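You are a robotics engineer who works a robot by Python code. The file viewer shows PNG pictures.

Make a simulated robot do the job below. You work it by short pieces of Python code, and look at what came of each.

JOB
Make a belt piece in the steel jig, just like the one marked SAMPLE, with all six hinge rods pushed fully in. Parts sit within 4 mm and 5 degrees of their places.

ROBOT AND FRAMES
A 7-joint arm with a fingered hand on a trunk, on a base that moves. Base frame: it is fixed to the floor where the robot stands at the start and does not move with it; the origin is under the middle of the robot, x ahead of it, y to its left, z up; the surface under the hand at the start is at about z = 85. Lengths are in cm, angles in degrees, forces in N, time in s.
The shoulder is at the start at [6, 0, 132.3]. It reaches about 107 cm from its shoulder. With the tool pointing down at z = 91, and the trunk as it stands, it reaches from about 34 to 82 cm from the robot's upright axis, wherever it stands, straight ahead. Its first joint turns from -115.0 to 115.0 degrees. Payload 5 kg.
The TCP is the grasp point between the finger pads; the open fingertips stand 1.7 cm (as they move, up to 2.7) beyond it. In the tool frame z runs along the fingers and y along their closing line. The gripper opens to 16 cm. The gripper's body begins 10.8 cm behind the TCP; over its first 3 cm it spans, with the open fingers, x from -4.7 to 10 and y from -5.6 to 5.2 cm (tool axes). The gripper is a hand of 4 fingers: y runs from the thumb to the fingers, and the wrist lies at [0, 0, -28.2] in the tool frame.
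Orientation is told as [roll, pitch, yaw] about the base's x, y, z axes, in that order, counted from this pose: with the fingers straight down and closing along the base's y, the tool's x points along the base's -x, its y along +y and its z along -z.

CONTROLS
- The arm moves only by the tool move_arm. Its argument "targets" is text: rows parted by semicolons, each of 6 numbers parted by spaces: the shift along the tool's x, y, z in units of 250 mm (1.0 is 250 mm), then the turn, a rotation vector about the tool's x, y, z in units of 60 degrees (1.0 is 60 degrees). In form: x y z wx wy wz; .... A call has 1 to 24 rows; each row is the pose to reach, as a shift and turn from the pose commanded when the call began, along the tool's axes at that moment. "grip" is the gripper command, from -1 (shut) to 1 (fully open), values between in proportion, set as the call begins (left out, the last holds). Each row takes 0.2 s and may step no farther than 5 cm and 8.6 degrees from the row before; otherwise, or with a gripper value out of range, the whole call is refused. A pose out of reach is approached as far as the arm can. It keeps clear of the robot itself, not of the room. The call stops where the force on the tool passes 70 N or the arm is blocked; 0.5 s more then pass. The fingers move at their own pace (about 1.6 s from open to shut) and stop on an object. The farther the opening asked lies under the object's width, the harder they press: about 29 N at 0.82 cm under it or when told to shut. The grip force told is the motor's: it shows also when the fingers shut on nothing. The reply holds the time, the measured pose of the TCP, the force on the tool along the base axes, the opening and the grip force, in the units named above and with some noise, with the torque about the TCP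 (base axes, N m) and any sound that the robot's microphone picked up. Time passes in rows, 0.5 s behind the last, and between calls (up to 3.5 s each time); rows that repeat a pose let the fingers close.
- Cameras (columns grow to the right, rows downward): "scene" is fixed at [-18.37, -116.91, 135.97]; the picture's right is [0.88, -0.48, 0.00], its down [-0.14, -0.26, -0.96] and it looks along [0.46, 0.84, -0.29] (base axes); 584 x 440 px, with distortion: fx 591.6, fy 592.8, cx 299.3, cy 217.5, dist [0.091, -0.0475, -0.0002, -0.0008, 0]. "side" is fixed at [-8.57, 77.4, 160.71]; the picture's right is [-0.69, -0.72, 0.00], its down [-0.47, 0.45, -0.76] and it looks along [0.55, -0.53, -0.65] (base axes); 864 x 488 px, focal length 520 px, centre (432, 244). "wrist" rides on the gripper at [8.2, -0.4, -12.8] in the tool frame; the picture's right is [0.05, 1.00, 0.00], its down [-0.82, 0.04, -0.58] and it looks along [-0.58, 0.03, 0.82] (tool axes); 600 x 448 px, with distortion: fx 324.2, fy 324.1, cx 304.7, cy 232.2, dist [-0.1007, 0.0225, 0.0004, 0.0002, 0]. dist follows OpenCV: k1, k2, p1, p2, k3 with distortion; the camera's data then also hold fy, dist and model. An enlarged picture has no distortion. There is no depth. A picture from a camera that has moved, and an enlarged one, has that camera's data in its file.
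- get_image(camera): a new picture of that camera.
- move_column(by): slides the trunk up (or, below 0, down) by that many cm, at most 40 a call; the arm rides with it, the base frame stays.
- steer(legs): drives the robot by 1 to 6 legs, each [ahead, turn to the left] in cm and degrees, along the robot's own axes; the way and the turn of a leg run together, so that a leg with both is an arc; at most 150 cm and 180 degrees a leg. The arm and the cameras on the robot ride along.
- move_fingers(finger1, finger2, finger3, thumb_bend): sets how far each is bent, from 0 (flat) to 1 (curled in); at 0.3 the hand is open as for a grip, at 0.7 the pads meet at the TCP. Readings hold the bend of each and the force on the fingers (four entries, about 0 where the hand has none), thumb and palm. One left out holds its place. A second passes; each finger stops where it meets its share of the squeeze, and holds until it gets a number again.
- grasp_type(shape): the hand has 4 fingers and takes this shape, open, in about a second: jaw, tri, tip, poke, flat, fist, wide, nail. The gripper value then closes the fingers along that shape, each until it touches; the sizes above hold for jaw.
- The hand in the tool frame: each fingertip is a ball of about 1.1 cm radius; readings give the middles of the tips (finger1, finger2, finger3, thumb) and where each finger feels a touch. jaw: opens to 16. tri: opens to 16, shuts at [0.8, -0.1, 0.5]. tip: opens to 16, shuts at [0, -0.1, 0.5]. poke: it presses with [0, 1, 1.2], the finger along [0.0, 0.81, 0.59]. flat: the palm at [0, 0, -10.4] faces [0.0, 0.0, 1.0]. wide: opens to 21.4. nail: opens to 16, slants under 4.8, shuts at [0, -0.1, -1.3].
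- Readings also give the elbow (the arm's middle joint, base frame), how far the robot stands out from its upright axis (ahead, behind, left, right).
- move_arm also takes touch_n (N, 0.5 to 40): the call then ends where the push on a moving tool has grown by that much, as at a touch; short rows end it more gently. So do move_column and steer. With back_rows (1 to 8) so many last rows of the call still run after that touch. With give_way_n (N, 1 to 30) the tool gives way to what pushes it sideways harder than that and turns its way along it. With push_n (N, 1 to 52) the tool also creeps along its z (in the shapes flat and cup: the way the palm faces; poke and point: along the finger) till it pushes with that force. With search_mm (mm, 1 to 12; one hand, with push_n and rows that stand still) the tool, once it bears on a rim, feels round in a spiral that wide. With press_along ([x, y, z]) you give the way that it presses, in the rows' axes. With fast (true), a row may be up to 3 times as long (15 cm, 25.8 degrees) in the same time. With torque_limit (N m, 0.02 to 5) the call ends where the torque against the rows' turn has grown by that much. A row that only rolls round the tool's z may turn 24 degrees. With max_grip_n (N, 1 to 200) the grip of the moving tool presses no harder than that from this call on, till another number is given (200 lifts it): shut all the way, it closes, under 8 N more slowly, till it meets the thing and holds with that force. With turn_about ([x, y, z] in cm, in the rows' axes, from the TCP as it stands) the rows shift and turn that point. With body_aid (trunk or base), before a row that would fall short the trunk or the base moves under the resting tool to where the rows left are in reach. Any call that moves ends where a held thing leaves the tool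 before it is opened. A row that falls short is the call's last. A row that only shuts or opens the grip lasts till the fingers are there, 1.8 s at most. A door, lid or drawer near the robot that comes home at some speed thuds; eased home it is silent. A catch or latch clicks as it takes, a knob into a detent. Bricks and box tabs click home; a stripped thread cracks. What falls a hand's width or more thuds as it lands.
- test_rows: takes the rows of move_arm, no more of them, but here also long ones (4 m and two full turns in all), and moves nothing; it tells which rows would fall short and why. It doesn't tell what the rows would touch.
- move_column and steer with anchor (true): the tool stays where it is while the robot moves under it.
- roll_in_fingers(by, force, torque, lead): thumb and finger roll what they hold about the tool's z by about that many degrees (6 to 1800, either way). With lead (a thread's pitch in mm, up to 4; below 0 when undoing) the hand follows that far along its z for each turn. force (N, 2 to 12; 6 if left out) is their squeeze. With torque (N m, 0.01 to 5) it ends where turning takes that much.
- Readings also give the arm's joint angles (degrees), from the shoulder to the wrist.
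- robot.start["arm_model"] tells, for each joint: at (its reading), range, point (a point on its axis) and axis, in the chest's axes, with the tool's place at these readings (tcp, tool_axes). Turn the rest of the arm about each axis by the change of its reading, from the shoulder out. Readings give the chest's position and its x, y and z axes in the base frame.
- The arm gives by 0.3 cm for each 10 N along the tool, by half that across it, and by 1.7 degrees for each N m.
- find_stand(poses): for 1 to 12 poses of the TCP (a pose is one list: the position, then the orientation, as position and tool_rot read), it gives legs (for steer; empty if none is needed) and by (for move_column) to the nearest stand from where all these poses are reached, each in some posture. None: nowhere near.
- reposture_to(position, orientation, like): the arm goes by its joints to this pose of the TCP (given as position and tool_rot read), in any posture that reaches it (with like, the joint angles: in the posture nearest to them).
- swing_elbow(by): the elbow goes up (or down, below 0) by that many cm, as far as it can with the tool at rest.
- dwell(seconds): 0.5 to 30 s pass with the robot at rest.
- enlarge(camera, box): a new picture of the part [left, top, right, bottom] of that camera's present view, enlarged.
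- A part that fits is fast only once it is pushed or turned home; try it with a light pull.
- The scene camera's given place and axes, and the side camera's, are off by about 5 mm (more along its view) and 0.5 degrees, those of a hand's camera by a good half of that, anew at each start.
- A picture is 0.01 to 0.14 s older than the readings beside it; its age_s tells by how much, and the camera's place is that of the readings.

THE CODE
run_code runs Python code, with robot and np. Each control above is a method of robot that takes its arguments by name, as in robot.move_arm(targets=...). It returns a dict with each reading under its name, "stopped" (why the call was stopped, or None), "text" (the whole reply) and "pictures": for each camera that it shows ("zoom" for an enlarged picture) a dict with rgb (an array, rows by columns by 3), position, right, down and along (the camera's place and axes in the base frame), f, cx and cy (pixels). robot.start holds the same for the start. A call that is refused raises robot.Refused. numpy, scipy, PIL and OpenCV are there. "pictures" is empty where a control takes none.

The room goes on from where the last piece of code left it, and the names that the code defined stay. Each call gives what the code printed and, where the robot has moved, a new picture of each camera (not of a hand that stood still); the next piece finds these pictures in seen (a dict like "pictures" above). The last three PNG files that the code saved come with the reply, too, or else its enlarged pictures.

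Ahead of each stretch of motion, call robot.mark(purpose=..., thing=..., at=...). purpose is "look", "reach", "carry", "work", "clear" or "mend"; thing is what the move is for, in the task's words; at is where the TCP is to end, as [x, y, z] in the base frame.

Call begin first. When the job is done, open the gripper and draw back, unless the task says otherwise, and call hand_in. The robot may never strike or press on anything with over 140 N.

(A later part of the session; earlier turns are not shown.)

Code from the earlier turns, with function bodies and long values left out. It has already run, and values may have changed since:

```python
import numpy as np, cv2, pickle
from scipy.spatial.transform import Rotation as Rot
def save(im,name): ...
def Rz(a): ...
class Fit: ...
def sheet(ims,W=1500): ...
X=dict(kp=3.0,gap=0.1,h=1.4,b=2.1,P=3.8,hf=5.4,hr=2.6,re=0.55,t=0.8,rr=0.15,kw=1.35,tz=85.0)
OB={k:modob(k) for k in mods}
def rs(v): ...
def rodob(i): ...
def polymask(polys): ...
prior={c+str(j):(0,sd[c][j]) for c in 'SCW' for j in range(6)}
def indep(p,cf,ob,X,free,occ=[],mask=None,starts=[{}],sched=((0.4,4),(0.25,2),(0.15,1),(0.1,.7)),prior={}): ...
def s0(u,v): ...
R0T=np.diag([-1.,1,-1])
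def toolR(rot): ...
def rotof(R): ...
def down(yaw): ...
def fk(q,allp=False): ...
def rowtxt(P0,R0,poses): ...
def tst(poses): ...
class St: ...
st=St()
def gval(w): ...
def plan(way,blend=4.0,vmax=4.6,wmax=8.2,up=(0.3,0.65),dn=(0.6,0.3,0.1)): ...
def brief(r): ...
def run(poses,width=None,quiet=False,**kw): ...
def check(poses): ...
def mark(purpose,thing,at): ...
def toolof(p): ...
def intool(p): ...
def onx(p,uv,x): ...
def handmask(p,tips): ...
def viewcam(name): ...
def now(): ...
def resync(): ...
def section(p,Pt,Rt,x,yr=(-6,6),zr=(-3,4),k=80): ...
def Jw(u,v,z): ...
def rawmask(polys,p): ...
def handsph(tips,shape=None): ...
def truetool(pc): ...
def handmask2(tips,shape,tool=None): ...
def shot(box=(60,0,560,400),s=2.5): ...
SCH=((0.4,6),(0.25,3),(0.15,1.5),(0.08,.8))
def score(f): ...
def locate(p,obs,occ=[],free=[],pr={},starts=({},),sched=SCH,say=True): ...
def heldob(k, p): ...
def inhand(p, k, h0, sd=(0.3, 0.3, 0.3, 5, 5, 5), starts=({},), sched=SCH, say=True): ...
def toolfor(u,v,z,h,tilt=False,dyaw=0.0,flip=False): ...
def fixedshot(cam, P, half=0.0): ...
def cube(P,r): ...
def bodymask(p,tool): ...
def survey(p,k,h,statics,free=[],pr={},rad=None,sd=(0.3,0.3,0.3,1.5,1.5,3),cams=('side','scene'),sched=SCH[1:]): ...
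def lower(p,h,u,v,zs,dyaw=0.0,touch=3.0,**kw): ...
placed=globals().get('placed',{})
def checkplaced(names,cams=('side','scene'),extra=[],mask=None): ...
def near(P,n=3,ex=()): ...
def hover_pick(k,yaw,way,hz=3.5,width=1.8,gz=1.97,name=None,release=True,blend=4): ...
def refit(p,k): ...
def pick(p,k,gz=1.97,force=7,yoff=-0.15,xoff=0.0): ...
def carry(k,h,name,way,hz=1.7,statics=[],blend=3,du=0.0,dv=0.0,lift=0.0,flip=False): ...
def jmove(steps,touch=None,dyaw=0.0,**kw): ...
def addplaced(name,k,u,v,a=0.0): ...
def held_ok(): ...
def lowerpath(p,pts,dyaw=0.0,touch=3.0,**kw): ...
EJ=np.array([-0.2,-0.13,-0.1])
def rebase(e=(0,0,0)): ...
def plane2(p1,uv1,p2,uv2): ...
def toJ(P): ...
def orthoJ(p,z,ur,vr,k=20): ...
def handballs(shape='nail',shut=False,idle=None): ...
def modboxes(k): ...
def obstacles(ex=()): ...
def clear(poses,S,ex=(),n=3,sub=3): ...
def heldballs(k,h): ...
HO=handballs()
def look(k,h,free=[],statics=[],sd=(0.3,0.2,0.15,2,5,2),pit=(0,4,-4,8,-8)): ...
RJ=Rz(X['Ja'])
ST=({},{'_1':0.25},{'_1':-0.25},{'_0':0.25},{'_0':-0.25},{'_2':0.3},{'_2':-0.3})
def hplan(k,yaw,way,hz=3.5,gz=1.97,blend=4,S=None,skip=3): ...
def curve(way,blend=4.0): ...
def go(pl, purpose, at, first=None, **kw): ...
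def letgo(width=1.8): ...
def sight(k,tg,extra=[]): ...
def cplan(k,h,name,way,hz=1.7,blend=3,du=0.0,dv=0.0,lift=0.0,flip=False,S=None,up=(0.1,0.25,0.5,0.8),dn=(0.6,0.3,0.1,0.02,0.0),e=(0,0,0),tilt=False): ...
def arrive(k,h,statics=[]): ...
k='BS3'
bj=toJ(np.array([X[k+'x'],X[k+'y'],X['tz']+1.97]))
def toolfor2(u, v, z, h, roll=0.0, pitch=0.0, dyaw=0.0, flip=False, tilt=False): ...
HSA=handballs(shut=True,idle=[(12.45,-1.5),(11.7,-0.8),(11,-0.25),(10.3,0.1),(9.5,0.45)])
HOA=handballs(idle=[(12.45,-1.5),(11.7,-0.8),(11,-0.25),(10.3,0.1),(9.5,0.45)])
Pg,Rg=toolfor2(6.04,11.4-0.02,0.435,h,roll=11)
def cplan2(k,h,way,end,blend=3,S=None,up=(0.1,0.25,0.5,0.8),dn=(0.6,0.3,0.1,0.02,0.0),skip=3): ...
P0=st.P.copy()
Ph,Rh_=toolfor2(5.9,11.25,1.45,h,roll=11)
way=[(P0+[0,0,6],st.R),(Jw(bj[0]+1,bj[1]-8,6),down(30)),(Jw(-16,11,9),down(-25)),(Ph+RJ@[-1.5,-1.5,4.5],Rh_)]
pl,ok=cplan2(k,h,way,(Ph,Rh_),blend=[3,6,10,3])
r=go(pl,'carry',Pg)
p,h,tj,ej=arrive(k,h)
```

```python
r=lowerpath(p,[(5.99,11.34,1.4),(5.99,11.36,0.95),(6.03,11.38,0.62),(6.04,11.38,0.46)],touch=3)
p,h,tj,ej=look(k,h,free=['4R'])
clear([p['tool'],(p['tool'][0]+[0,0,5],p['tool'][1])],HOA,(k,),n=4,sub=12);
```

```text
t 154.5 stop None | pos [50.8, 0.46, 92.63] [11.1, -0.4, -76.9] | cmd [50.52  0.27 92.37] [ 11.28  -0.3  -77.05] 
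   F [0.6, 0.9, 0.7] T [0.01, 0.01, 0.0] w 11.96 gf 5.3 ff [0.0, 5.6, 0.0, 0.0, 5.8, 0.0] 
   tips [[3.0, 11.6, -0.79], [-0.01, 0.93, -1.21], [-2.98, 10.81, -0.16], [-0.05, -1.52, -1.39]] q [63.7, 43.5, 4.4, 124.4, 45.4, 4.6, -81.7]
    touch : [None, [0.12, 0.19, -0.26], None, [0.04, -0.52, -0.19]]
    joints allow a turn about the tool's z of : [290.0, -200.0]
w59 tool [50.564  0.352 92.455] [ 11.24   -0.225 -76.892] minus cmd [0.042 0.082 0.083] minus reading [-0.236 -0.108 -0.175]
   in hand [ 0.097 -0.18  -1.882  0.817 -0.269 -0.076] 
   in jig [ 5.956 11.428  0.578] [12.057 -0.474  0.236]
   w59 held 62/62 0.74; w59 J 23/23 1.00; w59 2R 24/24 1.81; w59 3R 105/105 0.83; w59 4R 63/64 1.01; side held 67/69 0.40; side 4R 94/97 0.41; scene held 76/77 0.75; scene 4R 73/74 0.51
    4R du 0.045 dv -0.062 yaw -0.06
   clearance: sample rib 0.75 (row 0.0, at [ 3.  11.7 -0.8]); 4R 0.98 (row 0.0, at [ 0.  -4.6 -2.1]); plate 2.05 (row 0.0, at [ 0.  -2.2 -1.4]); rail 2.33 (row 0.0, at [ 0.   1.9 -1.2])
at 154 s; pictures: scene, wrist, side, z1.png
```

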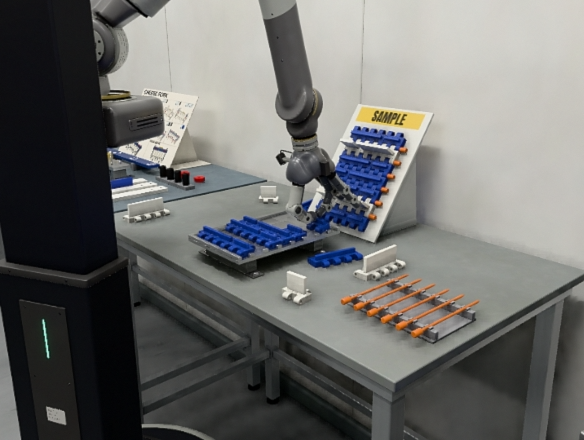

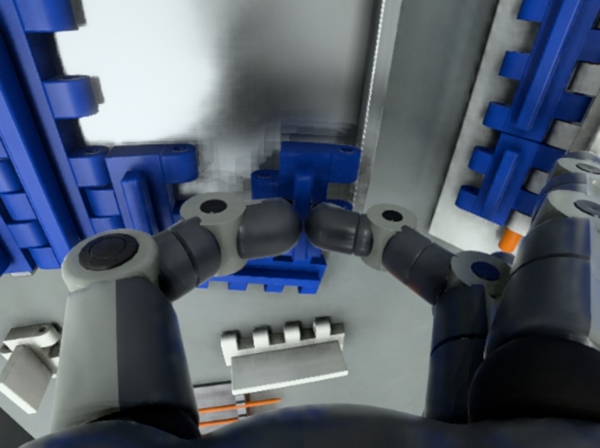

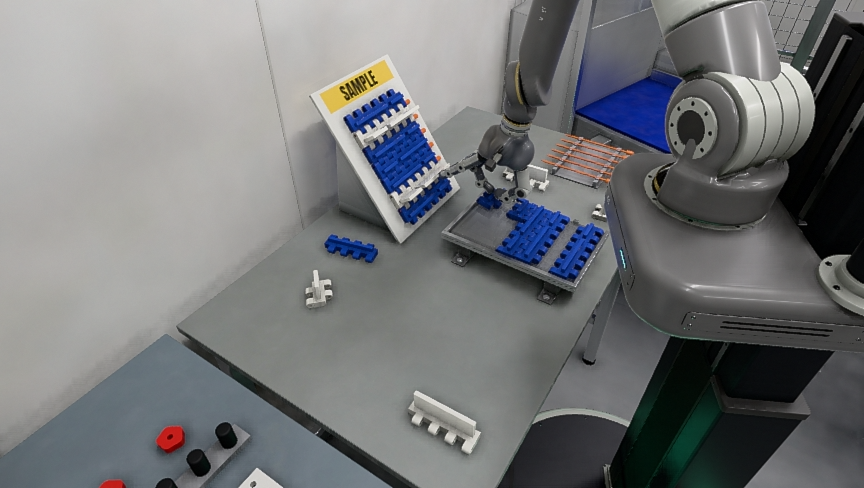

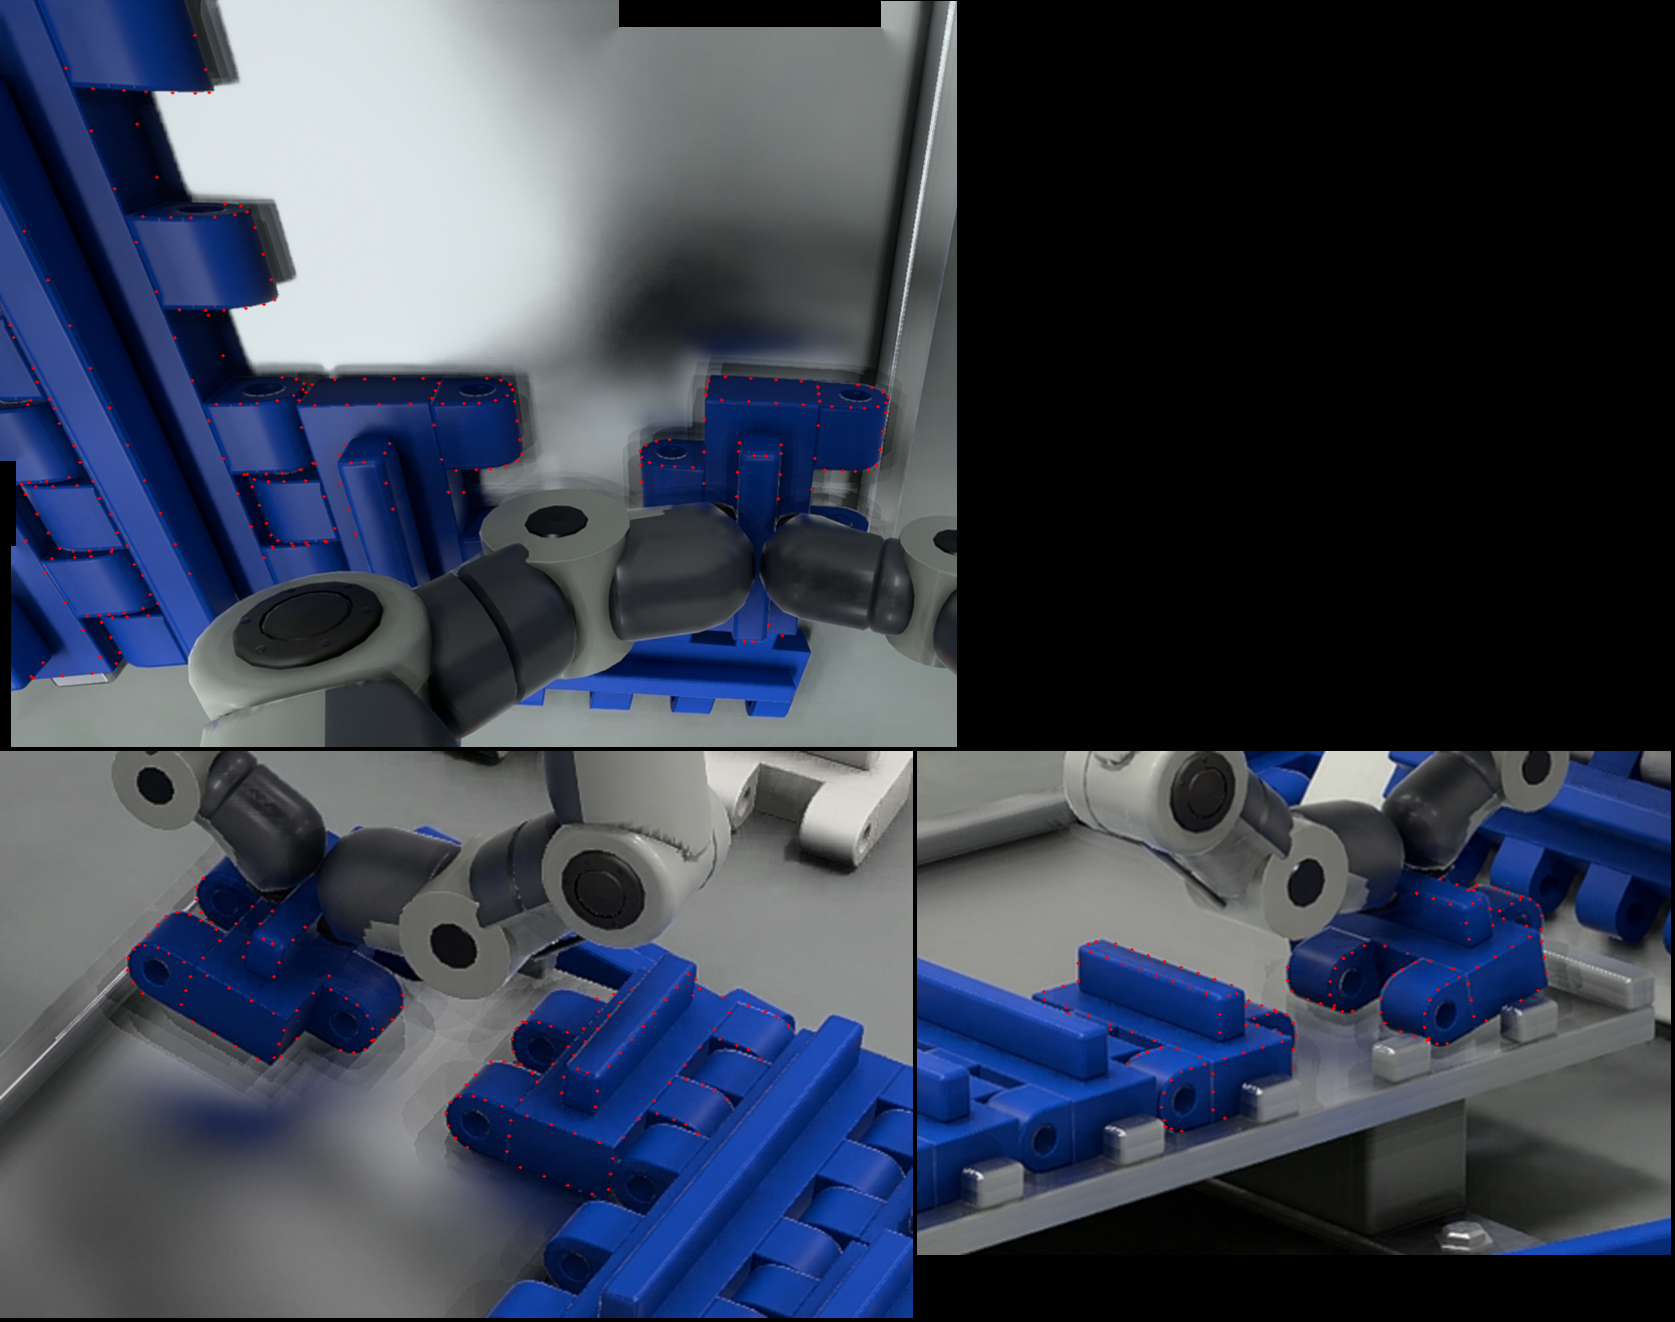

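```python
r=lowerpath(p,[(6.02,11.38,0.5),(6.05,11.35,0.42)],touch=3)
p,h,tj,ej=look(k,h)
clear([p['tool'],(p['tool'][0]+[0,0,5],p['tool'][1])],HOA,(k,),n=4,sub=12);
```

```text
t 155.0 stop None | pos [50.66, 0.38, 92.52] [11.3, -0.3, -77.5] | cmd [50.51  0.24 92.3 ] [ 11.24  -0.23 -77.13] 
   F [0.0, 0.6, 0.7] T [0.02, 0.02, -0.03] w 11.95 gf 6.4 ff [0.0, 6.2, 0.0, 0.0, 6.2, 0.0] 
   tips [[3.0, 11.6, -0.79], [-0.01, 0.93, -1.21], [-2.98, 10.81, -0.16], [-0.05, -1.52, -1.39]] q [64.0, 43.7, 4.6, 124.4, 45.7, 4.4, -81.5]
    touch : [None, [0.07, 0.15, -0.27], None, [-0.01, -0.55, -0.11]]
    joints allow a turn about the tool's z of : [290.0, -200.0]
w60 tool [50.516  0.232 92.325] [ 11.252  -0.236 -77.241] minus cmd [ 0.008 -0.013  0.028] minus reading [-0.144 -0.148 -0.195]
   in hand [ 0.092 -0.226 -1.876 -0.529 -0.554 -0.128] 
   in jig [ 6.06  11.309  0.445] [10.725 -0.754 -0.221]
   w60 held 59/59 0.66; w60 J 25/25 0.65; w60 2R 23/23 0.94; w60 3R 105/105 0.67; w60 4R 64/64 0.96; side held 65/69 0.42; scene held 69/71 0.80
   clearance: sample rib 0.72 (row 0.0, at [ 3.  11.7 -0.8]); 4R 0.85 (row 0.0, at [ 0.  -4.6 -2.1]); plate 1.92 (row 0.0, at [ 0.  -2.2 -1.4]); rail 2.24 (row 0.0, at [ 0.   1.9 -1.2])
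at 155 s; pictures: scene, wrist, side, z1.png
```

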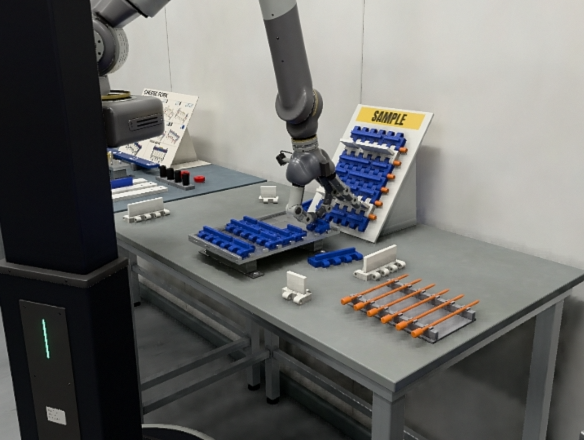

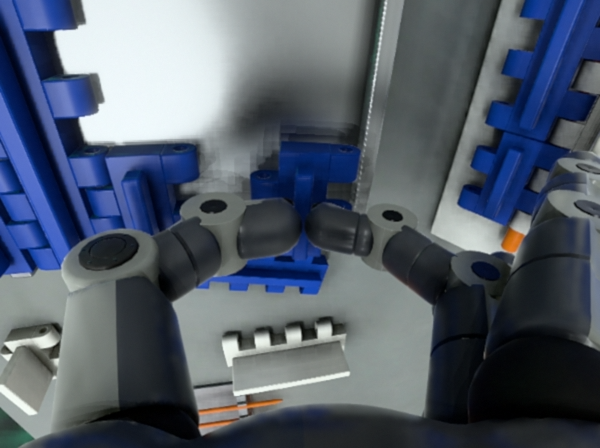

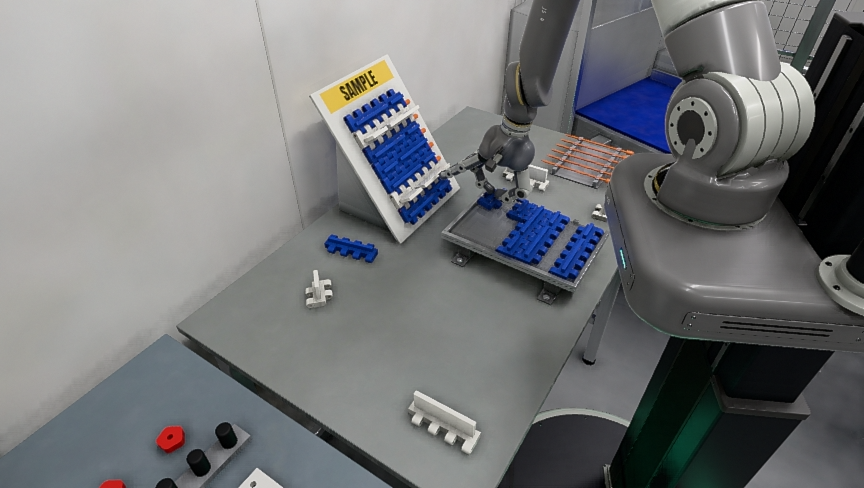

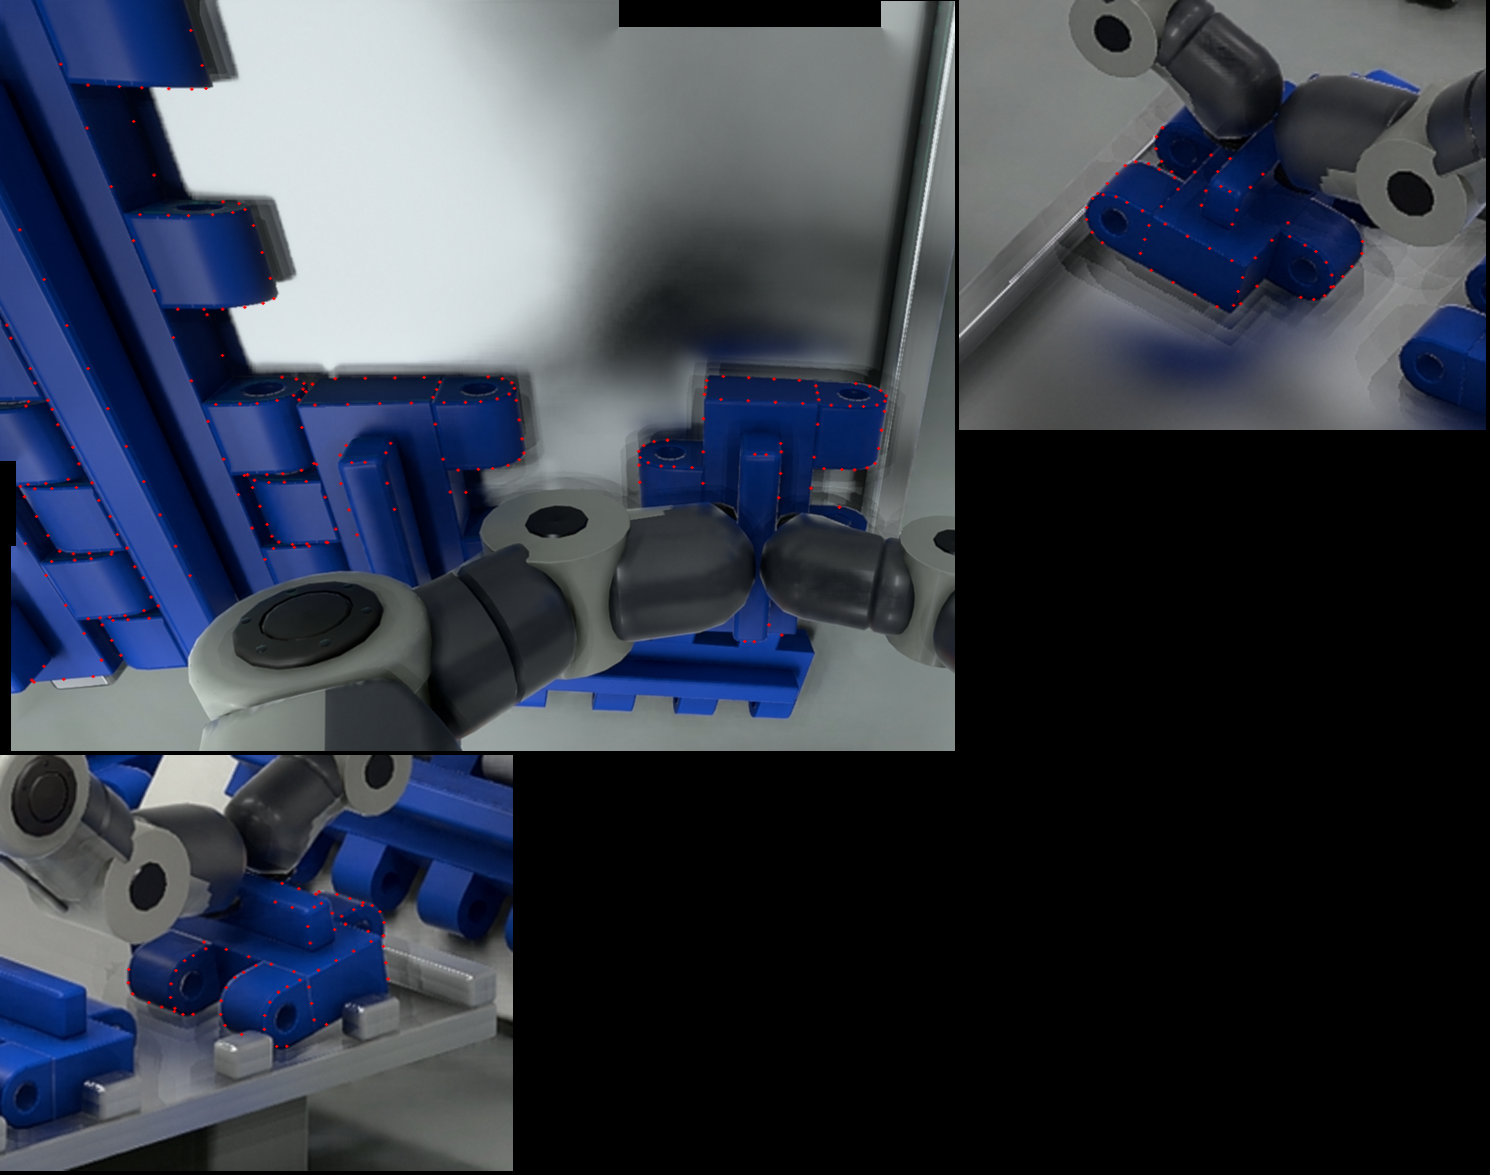

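```python
addplaced('6R','BS3',tj[0],11.38,ej[2]); rebase(EJ)
pl=plan([(st.P+RJ@[0,-0.5,3],st.R),(st.P+RJ@[-3,-3,9],down(-70))],blend=2,up=(0.2,0.5,0.8),dn=(0.6,0.3,0.1))
clear(pl,HO,('6R',),n=3); check(pl)
r=letgo(); print(r['finger forces'],r['contact_force'],r['fingertips'],r.get('sound'))
r=run(pl)
checkplaced(['3R','4R','6R']);
```

```text
clearance: 4R 1.43 (row 0.0, at [ 0.  -4.6 -2.1]); sample rib 1.57 (row 0.0, at [ 3.  12.4 -1.5]); plate 2.84 (row 0.0, at [ 0.  -2.2 -1.4])
6 rows: every row is in reach
[0.0, 0.0, 0.1, 0.0, 0.1, 0.0] [-0.1, 0.5, 0.1] [[3.02, 12.53, -1.54], [-0.06, 1.91, -1.13], [-3.03, 12.27, -1.26], [0.0, -2.11, -1.37]] None
t 158.1 stop None | pos [47.16, 2.52, 101.3] [0.0, 0.1, -69.9] | cmd [ 46.87   2.51 101.42] [  0.   0. -70.] 
   F [-0.1, 0.3, -0.1] T [0.02, -0.03, 0.01] w 1.76 gf 0.0 ff [0.1, 0.1, 0.0, 0.1, 0.0, 0.1] 
   tips [[3.09, 12.29, -1.28], [-0.06, 1.91, -1.13], [-2.93, 12.43, -1.46], [0.0, -2.11, -1.37]] q [35.1, 32.1, -22.1, 126.0, 19.0, 30.6, -66.8]
    joints allow a turn about the tool's z of : [320.0, -170.0]
  placed 3R du -0.019 dv -0.007 yaw -0.12 ['171/172 0.35', '96/99 0.49']
  placed 4R du 0.044 dv -0.072 yaw 0.01 ['104/106 0.41', '73/74 0.48']
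  placed 6R du 0.009 dv 0.102 yaw 0.13 ['69/130 0.69', '70/99 1.26']
at 158 s; pictures: scene, wrist, side, z2.png
```

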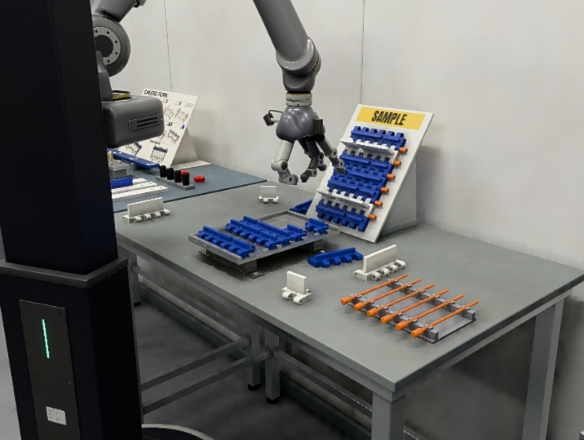

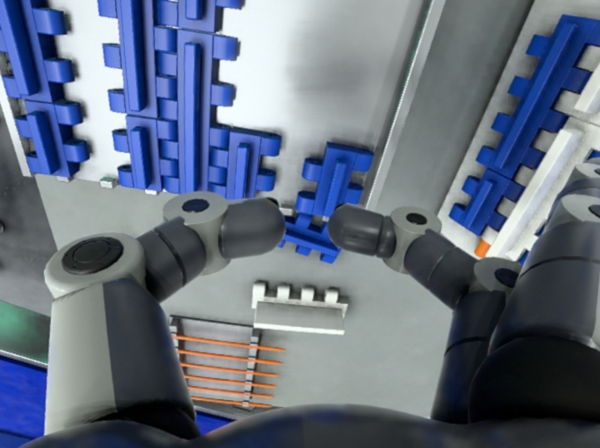

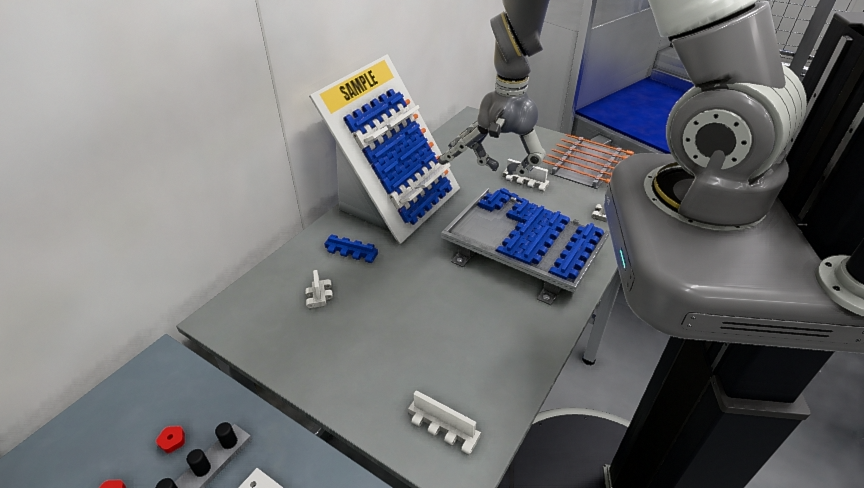

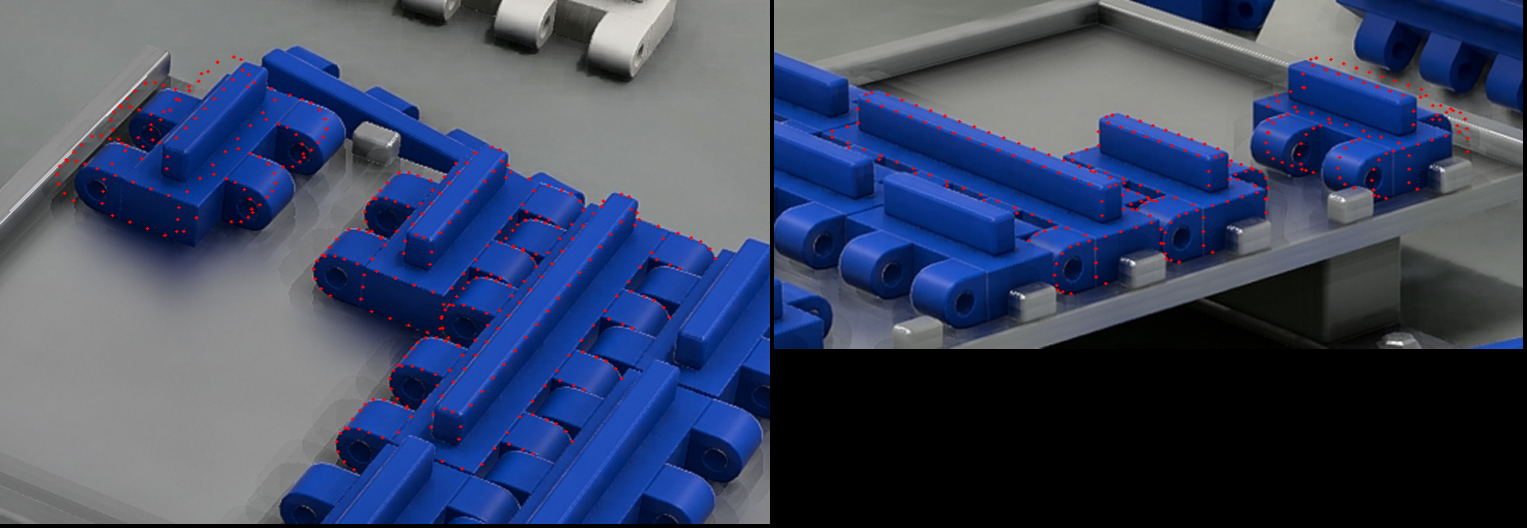

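```python
X['6Rv']=10.8; X['6Ru']=6.0
checkplaced(['6R']); checkplaced(['4R','6R'])
p=shot((0,0,600,400)); locate(p,[OB['J']]+[OB[n] for n in placed],free=['6Ru','6Rv','6Ra'],starts=ST); print(X['6Ru'],X['6Rv'],X['6Ra']); save(p['fit'].show(p),'z1.png')
```

```text
placed 6R du -0.016 dv -0.518 yaw -0.54 ['128/130 0.39', '92/95 0.50']
  placed 4R du 0.044 dv -0.073 yaw 0.00 ['103/106 0.39', '71/74 0.52']
  placed 6R du -0.009 dv -0.516 yaw -0.63 ['126/130 0.43', '94/96 0.44']
w61 tool [ 46.888   2.394 101.23 ] [  0.136   0.201 -69.915] | minus cmd [ 0.016 -0.121 -0.19 ] [0.136 0.201 0.085] | minus reading [-0.272 -0.126 -0.07 ]
   J 96/99 0.51; 0R 118/119 0.69; 0L 88/89 0.44; 2R 104/107 0.64; 2L 114/114 0.59; 3L 43/43 0.71; 3R 185/188 0.88; 4R 91/91 0.49; 6R 116/118 0.37
6.008165678036576 10.889656377521288 -0.26863621880012883
at 158 s; pictures: z2.png, z1.png
```

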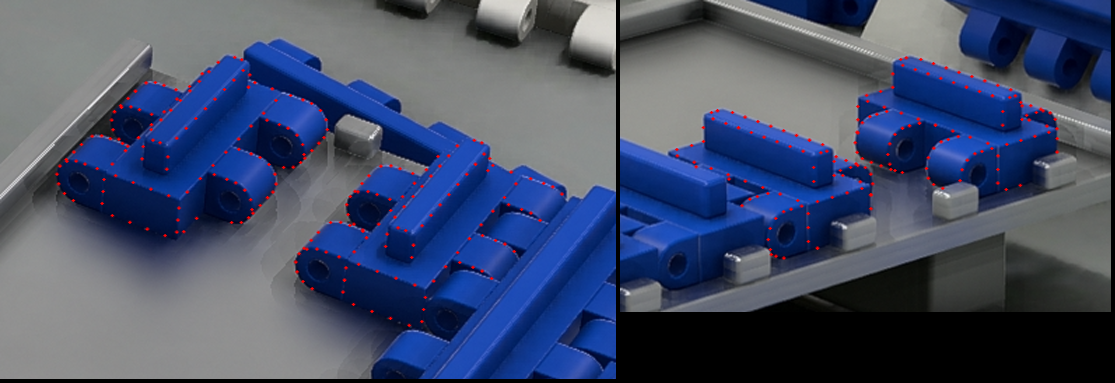

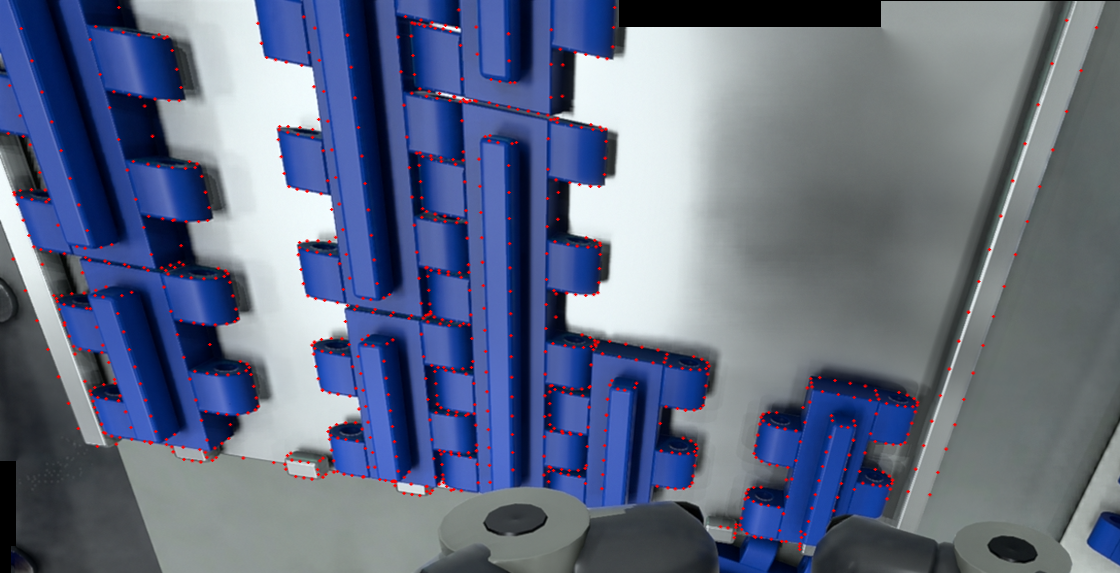

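```python
k='WS1'; st.thing='short white module'; GW=3.85
tg=np.array([X[k+'x'],X[k+'y'],X['tz']+GW]); mark('reach',st.thing,tg)
r=robot.steer(legs=[[-10,0]]); st.r=r; print(r['stopped'],r['robot x, y, heading'],r['position'],r['tool_rot'],r['chest position'])
r=robot.grasp_type(shape='jaw'); st.r=r; rebase(); brief(r)
p=shot((0,0,600,400)); locate(p,[OB['J']]+[OB[n] for n in placed],starts=ST+({'_0':0.6},{'_0':-0.6},{'_1':0.6},{'_1':-0.6})); save(p['fit'].show(p),'z1.png')
```

```text
None [-5.81, 3.2, 39.5] [39.26, -4.06, 101.34] [0.0, 0.1, -70.1] [-6.2, 3.37, 132.36]
t 160.5 stop None | pos [39.34, -3.97, 101.36] [0.0, 0.1, -70.1] | cmd [ 39.34  -3.97 101.36] [ -0.    0.1 -70.1] 
   F [0.1, -0.6, 0.2] T [-0.02, 0.01, -0.01] w 15.88 gf 0.0 ff [0.1, 0.1, 0.0, 0.0, 0.0, 0.1] 
   tips [[2.99, 9.01, 0.9], [-0.01, 8.3, 0.71], [-3.0, 9.18, 0.63], [0.05, -8.78, 0.57]] q [34.9, 32.1, -22.2, 125.9, 18.8, 30.9, -66.6]
w62 tool [ 39.181  -4.075 101.3  ] [ -0.106   0.218 -70.057] | minus cmd [-0.159 -0.105 -0.06 ] [-0.106  0.118  0.043] | minus reading [-0.159 -0.105 -0.06 ]
   J 119/128 0.68; 0R 117/129 0.85; 0L 59/61 0.52; 2R 97/97 0.49; 2L 63/63 0.58; 3R 153/153 0.52; 4R 110/112 0.54; 6R 77/78 0.48
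at 160 s; pictures: scene, wrist, side, z1.png
```

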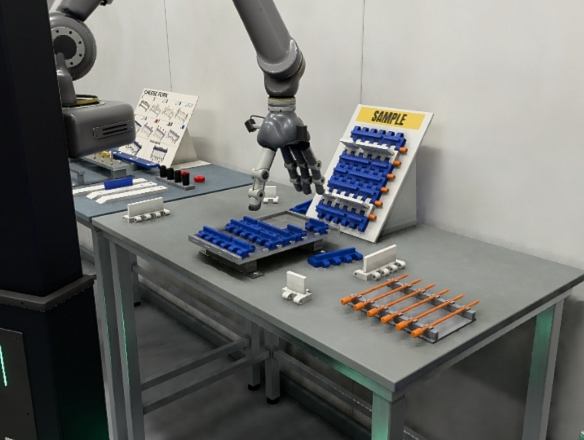

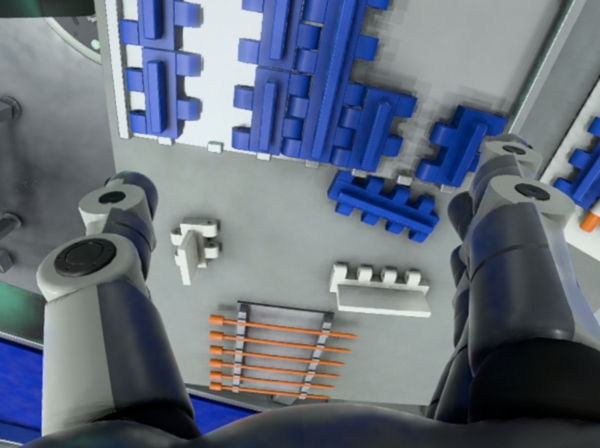

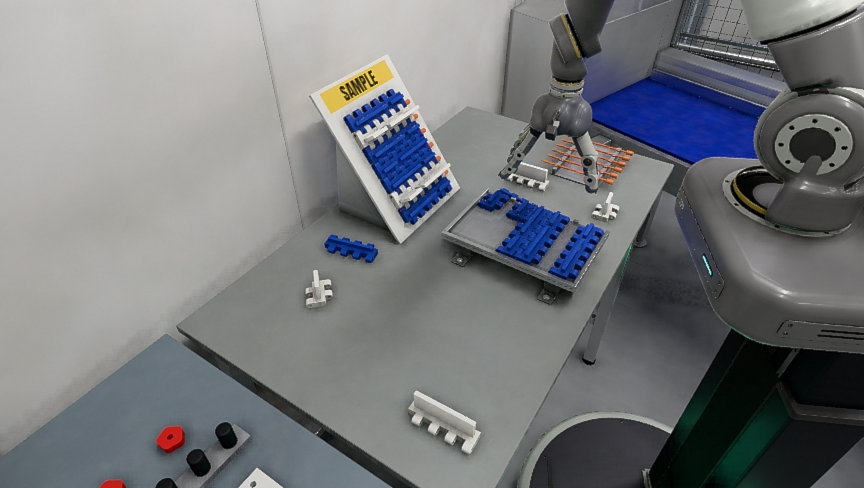

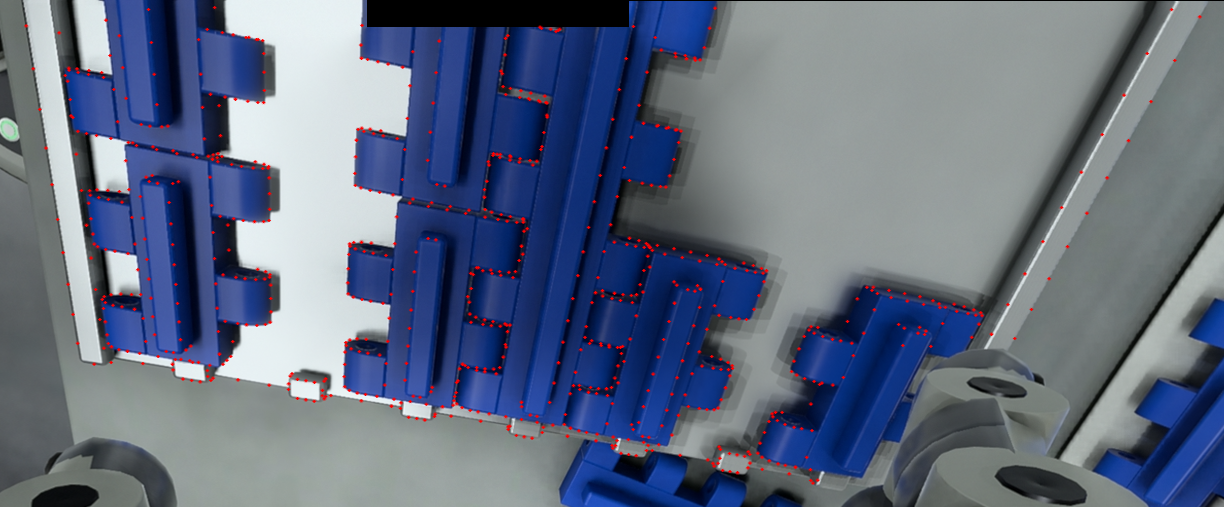

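```python
def jawballs(w):
    S=[]
    def chain(ch):
        for (a,ra),(b,rb) in zip(ch[:-1],ch[1:]):
            for s in np.linspace(0,1,6): S.append(np.r_[np.array(a,float)*(1-s)+np.array(b,float)*s,ra*(1-s)+rb*s])
    def hub(c,r,hw):
        for dx in (-1,1): S.append(np.r_[c[0]+dx*(hw-r*0.7),c[1],c[2],r])
    y=1.1+w/2; z=0.6+min(0.25*w/2,0.9)
    for x in (3,0,-3):
        ch=[([x,y,z],1.1),([x,y+2.1,-1.2],1.07),([x,4.8+0.4*y,-4.9],1.2),([x,4,-10.5],1.25)]; chain(ch); hub(ch[1][0],1.05,1.3); hub(ch[2][0],1.2,1.4)
    y=-1.3-w/2
    ch=[([0,y,z-0.2],1.3),([0,y-1.45,-1.7],1.27),([0,-5+0.45*y,-5],1.45),([0,-3.8,-10.5],1.5)]; chain(ch); hub(ch[1][0],1.25,1.5); hub(ch[2][0],1.45,1.75)
    for x in (-2.3,0,2.3):
        for y in (-3.2,0,2.8):
            for z in (-12,-14.5): S.append([x,y,z,2.6])
    S+=[[0,0,-19,4.2],[0,0,-24,4.8],[0,0,-29,7.5],[8.9,-0.4,-13.6,2.2],[6,-0.4,-14,1.0],[-5,0,-15,1.8]]
    return np.array(S,float)
names=['BL5b','WL2','WS2']; old={n:[round(X[n+s],2) for s in 'xya'] for n in names}
pts=np.concatenate([cube(np.array([X[n+'x'],X[n+'y'],X['tz']+2.5]),np.array([6.5,6.5,2.6])) for n in names])
qs=[fixedshot(c,pts) for c in ('side','scene')]; bm=bodymask(p,p['tool'])
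f=Fit(X); oc=[OB['J']]+[OB[n] for n in placed]
f.views=[(p,p['cf'],[OB[n] for n in names]+oc,[],p['mask'])]+[(q,q['cf'],[OB[n] for n in names],oc,bm) for q in qs]
fr=[n+s for n in names for s in 'xya']; pr={q:(X[q],0.4 if q[-1]!='a' else 2) for q in fr}
for rng,sg in SCH: f.match(rng); f.solve(fr+[p['name']+'_%d'%i for i in range(6)],{**prior,**pr},sig=sg)
for n in names: print(n,old[n],[round(X[n+s],2) for s in 'xya'],np.round(toJ(np.array([X[n+'x'],X[n+'y'],X['tz']])),2),['%d/%d %.2f'%(len(m['idx']),len(m['all']),np.median(np.abs(f.res1(m,X)))) for m in f.m if m['ob'][2]==n and len(m['idx'])])
save(sheet([f.show(q,names,pad=40) for q in [p]+qs],1800),'z1.png')
EJ=np.array([-0.16,-0.1,-0.06]); rebase(EJ); GW=4.4
bj=toJ(np.array([X[k+'x'],X[k+'y'],X['tz']]))
way=[(Jw(-22,14,11),down(-45)),(Jw(bj[0]+0.5,bj[1]-0.8,8),down(X[k+'a']))]
pl,tg=hplan(k,X[k+'a'],way,hz=3.5,gz=GW,blend=[10,4],S=np.r_[jawballs(2.6),jawballs(8)],skip=0)
```

```text
BL5b [np.float64(50.03), np.float64(-9.03), np.float64(0.67)] [np.float64(49.96), np.float64(-8.77), np.float64(0.65)] [14.62  8.64 -4.94] ['170/171 0.30', '66/66 0.31', '175/175 0.45']
WL2 [np.float64(55.19), np.float64(-18.82), np.float64(15.78)] [np.float64(55.19), np.float64(-18.82), np.float64(15.75)] [25.57 11.52 -4.94] ['135/144 0.37', '110/122 0.34', '177/188 0.50']
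WS2 [np.float64(33.05), np.float64(-21.22), np.float64(-72.04)] [np.float64(33.05), np.float64(-21.22), np.float64(-72.03)] [ 23.03 -10.61  -4.94] ['122/133 0.45', '119/122 0.49', '104/116 0.50']
   clearance: WS1 1.75 (row 16.0, at [0.  2.4 0.9]); table 5.30 (row 16.0, at [3.  5.1 1.5]); 3L 6.08 (row 4.0, at [ 0.  -5.3  1.3]); 3R 6.08 (row 3.3, at [ 0.  -5.3  1.3])
   clearance: table 1.80 (row 1.0, at [3.  5.1 1.5]); BL1 7.92 (row 1.0, at [-0.6 -6.8 -1.7]); wall 12.85 (row 0.0, at [-3.6  7.2 -1.2]); board 14.80 (row 1.0, at [-0.7 -7.4 -5. ])
18
every row is in reach
fingertips at the last pose, as now bent (base frame): [[60.6, 52.7, 92.1], [62.9, 50.6, 92.2], [65.8, 49.8, 92.4], [54.0, 35.9, 92.4]]
at 160 s; pictures: scene, wrist, side, z1.png
```

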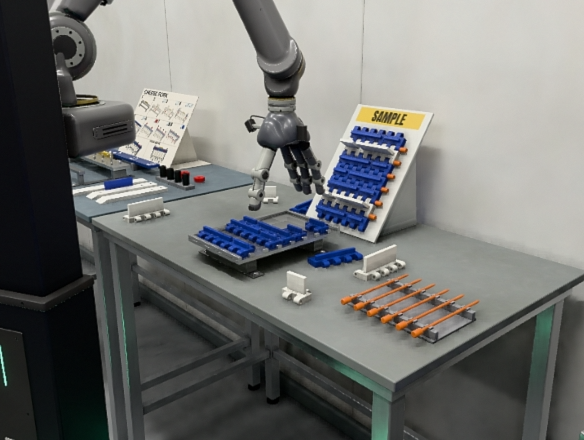

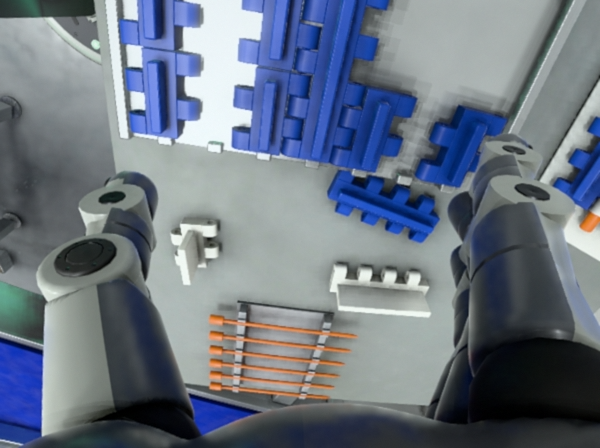

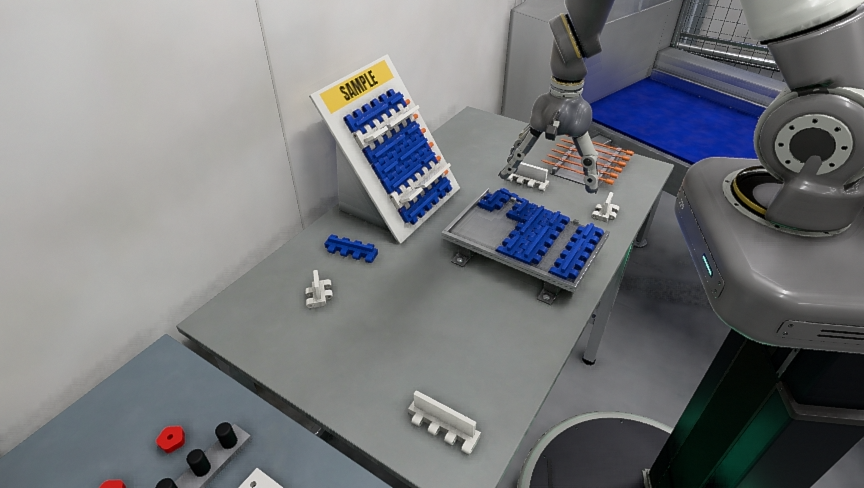

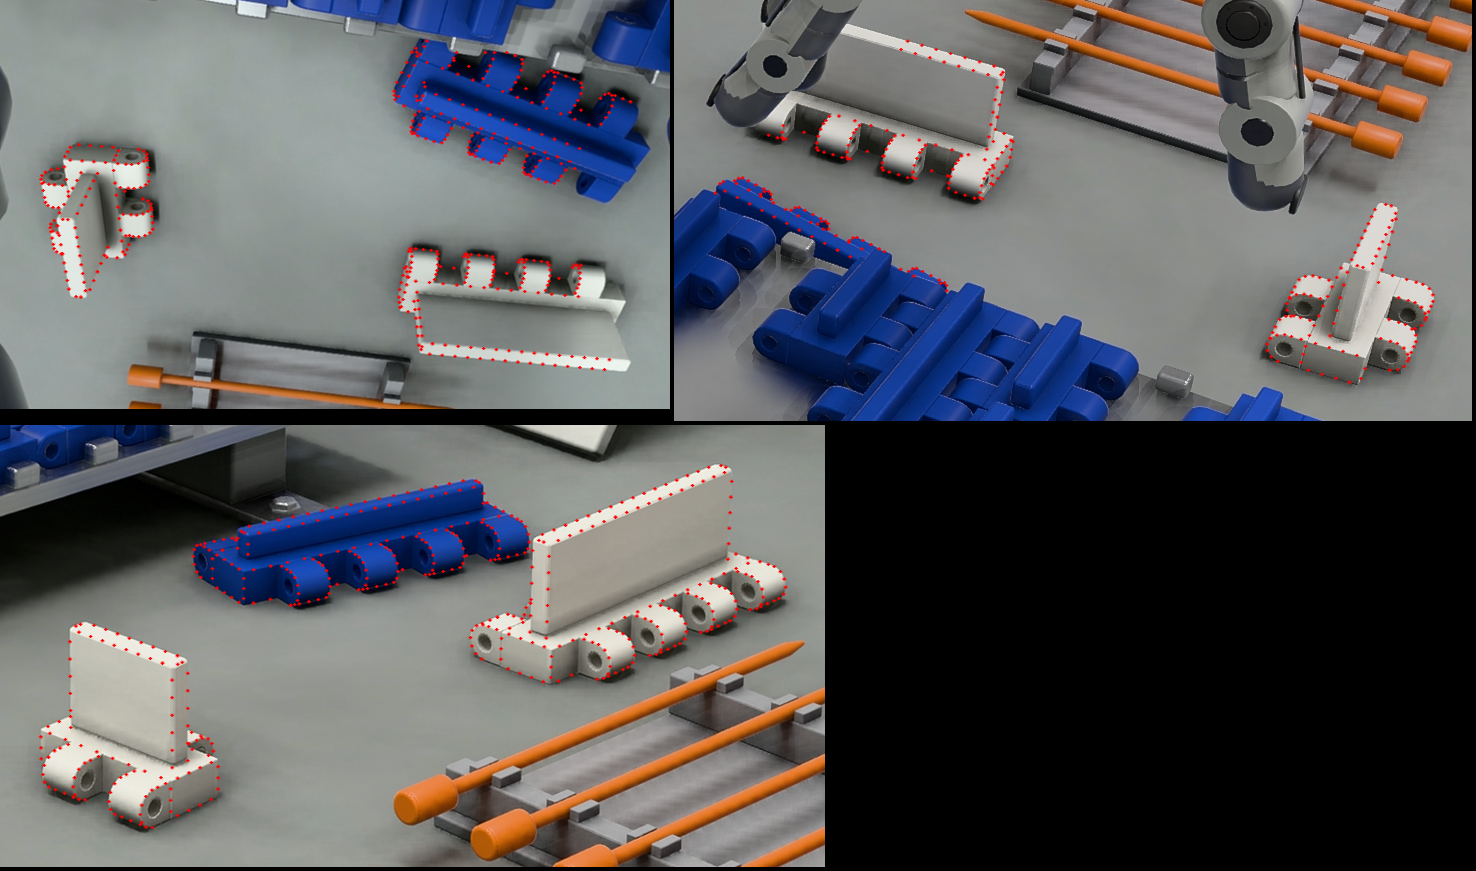

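```python
r=go(pl,'reach',tg,width=2.8,max_grip_n=12)
p=sight(k,tg)
```

```text
t 164.3 stop None | pos [58.44, 43.42, 92.86] [-0.3, 0.2, -31.4] | cmd [58.37 43.36 92.96] [  0.     0.   -31.18] 
   F [-1.7, -0.1, 0.2] T [-0.01, -0.01, -0.02] w 2.79 gf 0.1 ff [0.0, 0.0, 0.1, 0.0, 0.0, 0.0] 
   tips [[3.04, 2.41, 0.7], [0.04, 2.55, 0.63], [-3.0, 2.36, 0.57], [-0.06, -2.73, 0.43]] q [1.4, 68.7, -13.4, 61.9, -0.1, 60.1, -52.0]
    joints allow a turn about the tool's z of : [260.0, -140.0]
w63 tool [58.394 43.404 92.837] [ -0.233   0.267 -31.295] | minus cmd [ 0.027  0.044 -0.118] [-0.233  0.267 -0.116] | minus reading [-0.046 -0.016 -0.023]
   WS1 107/108 0.44; BL1 85/87 0.40
at 164 s; pictures: scene, wrist, side, z1.png
```

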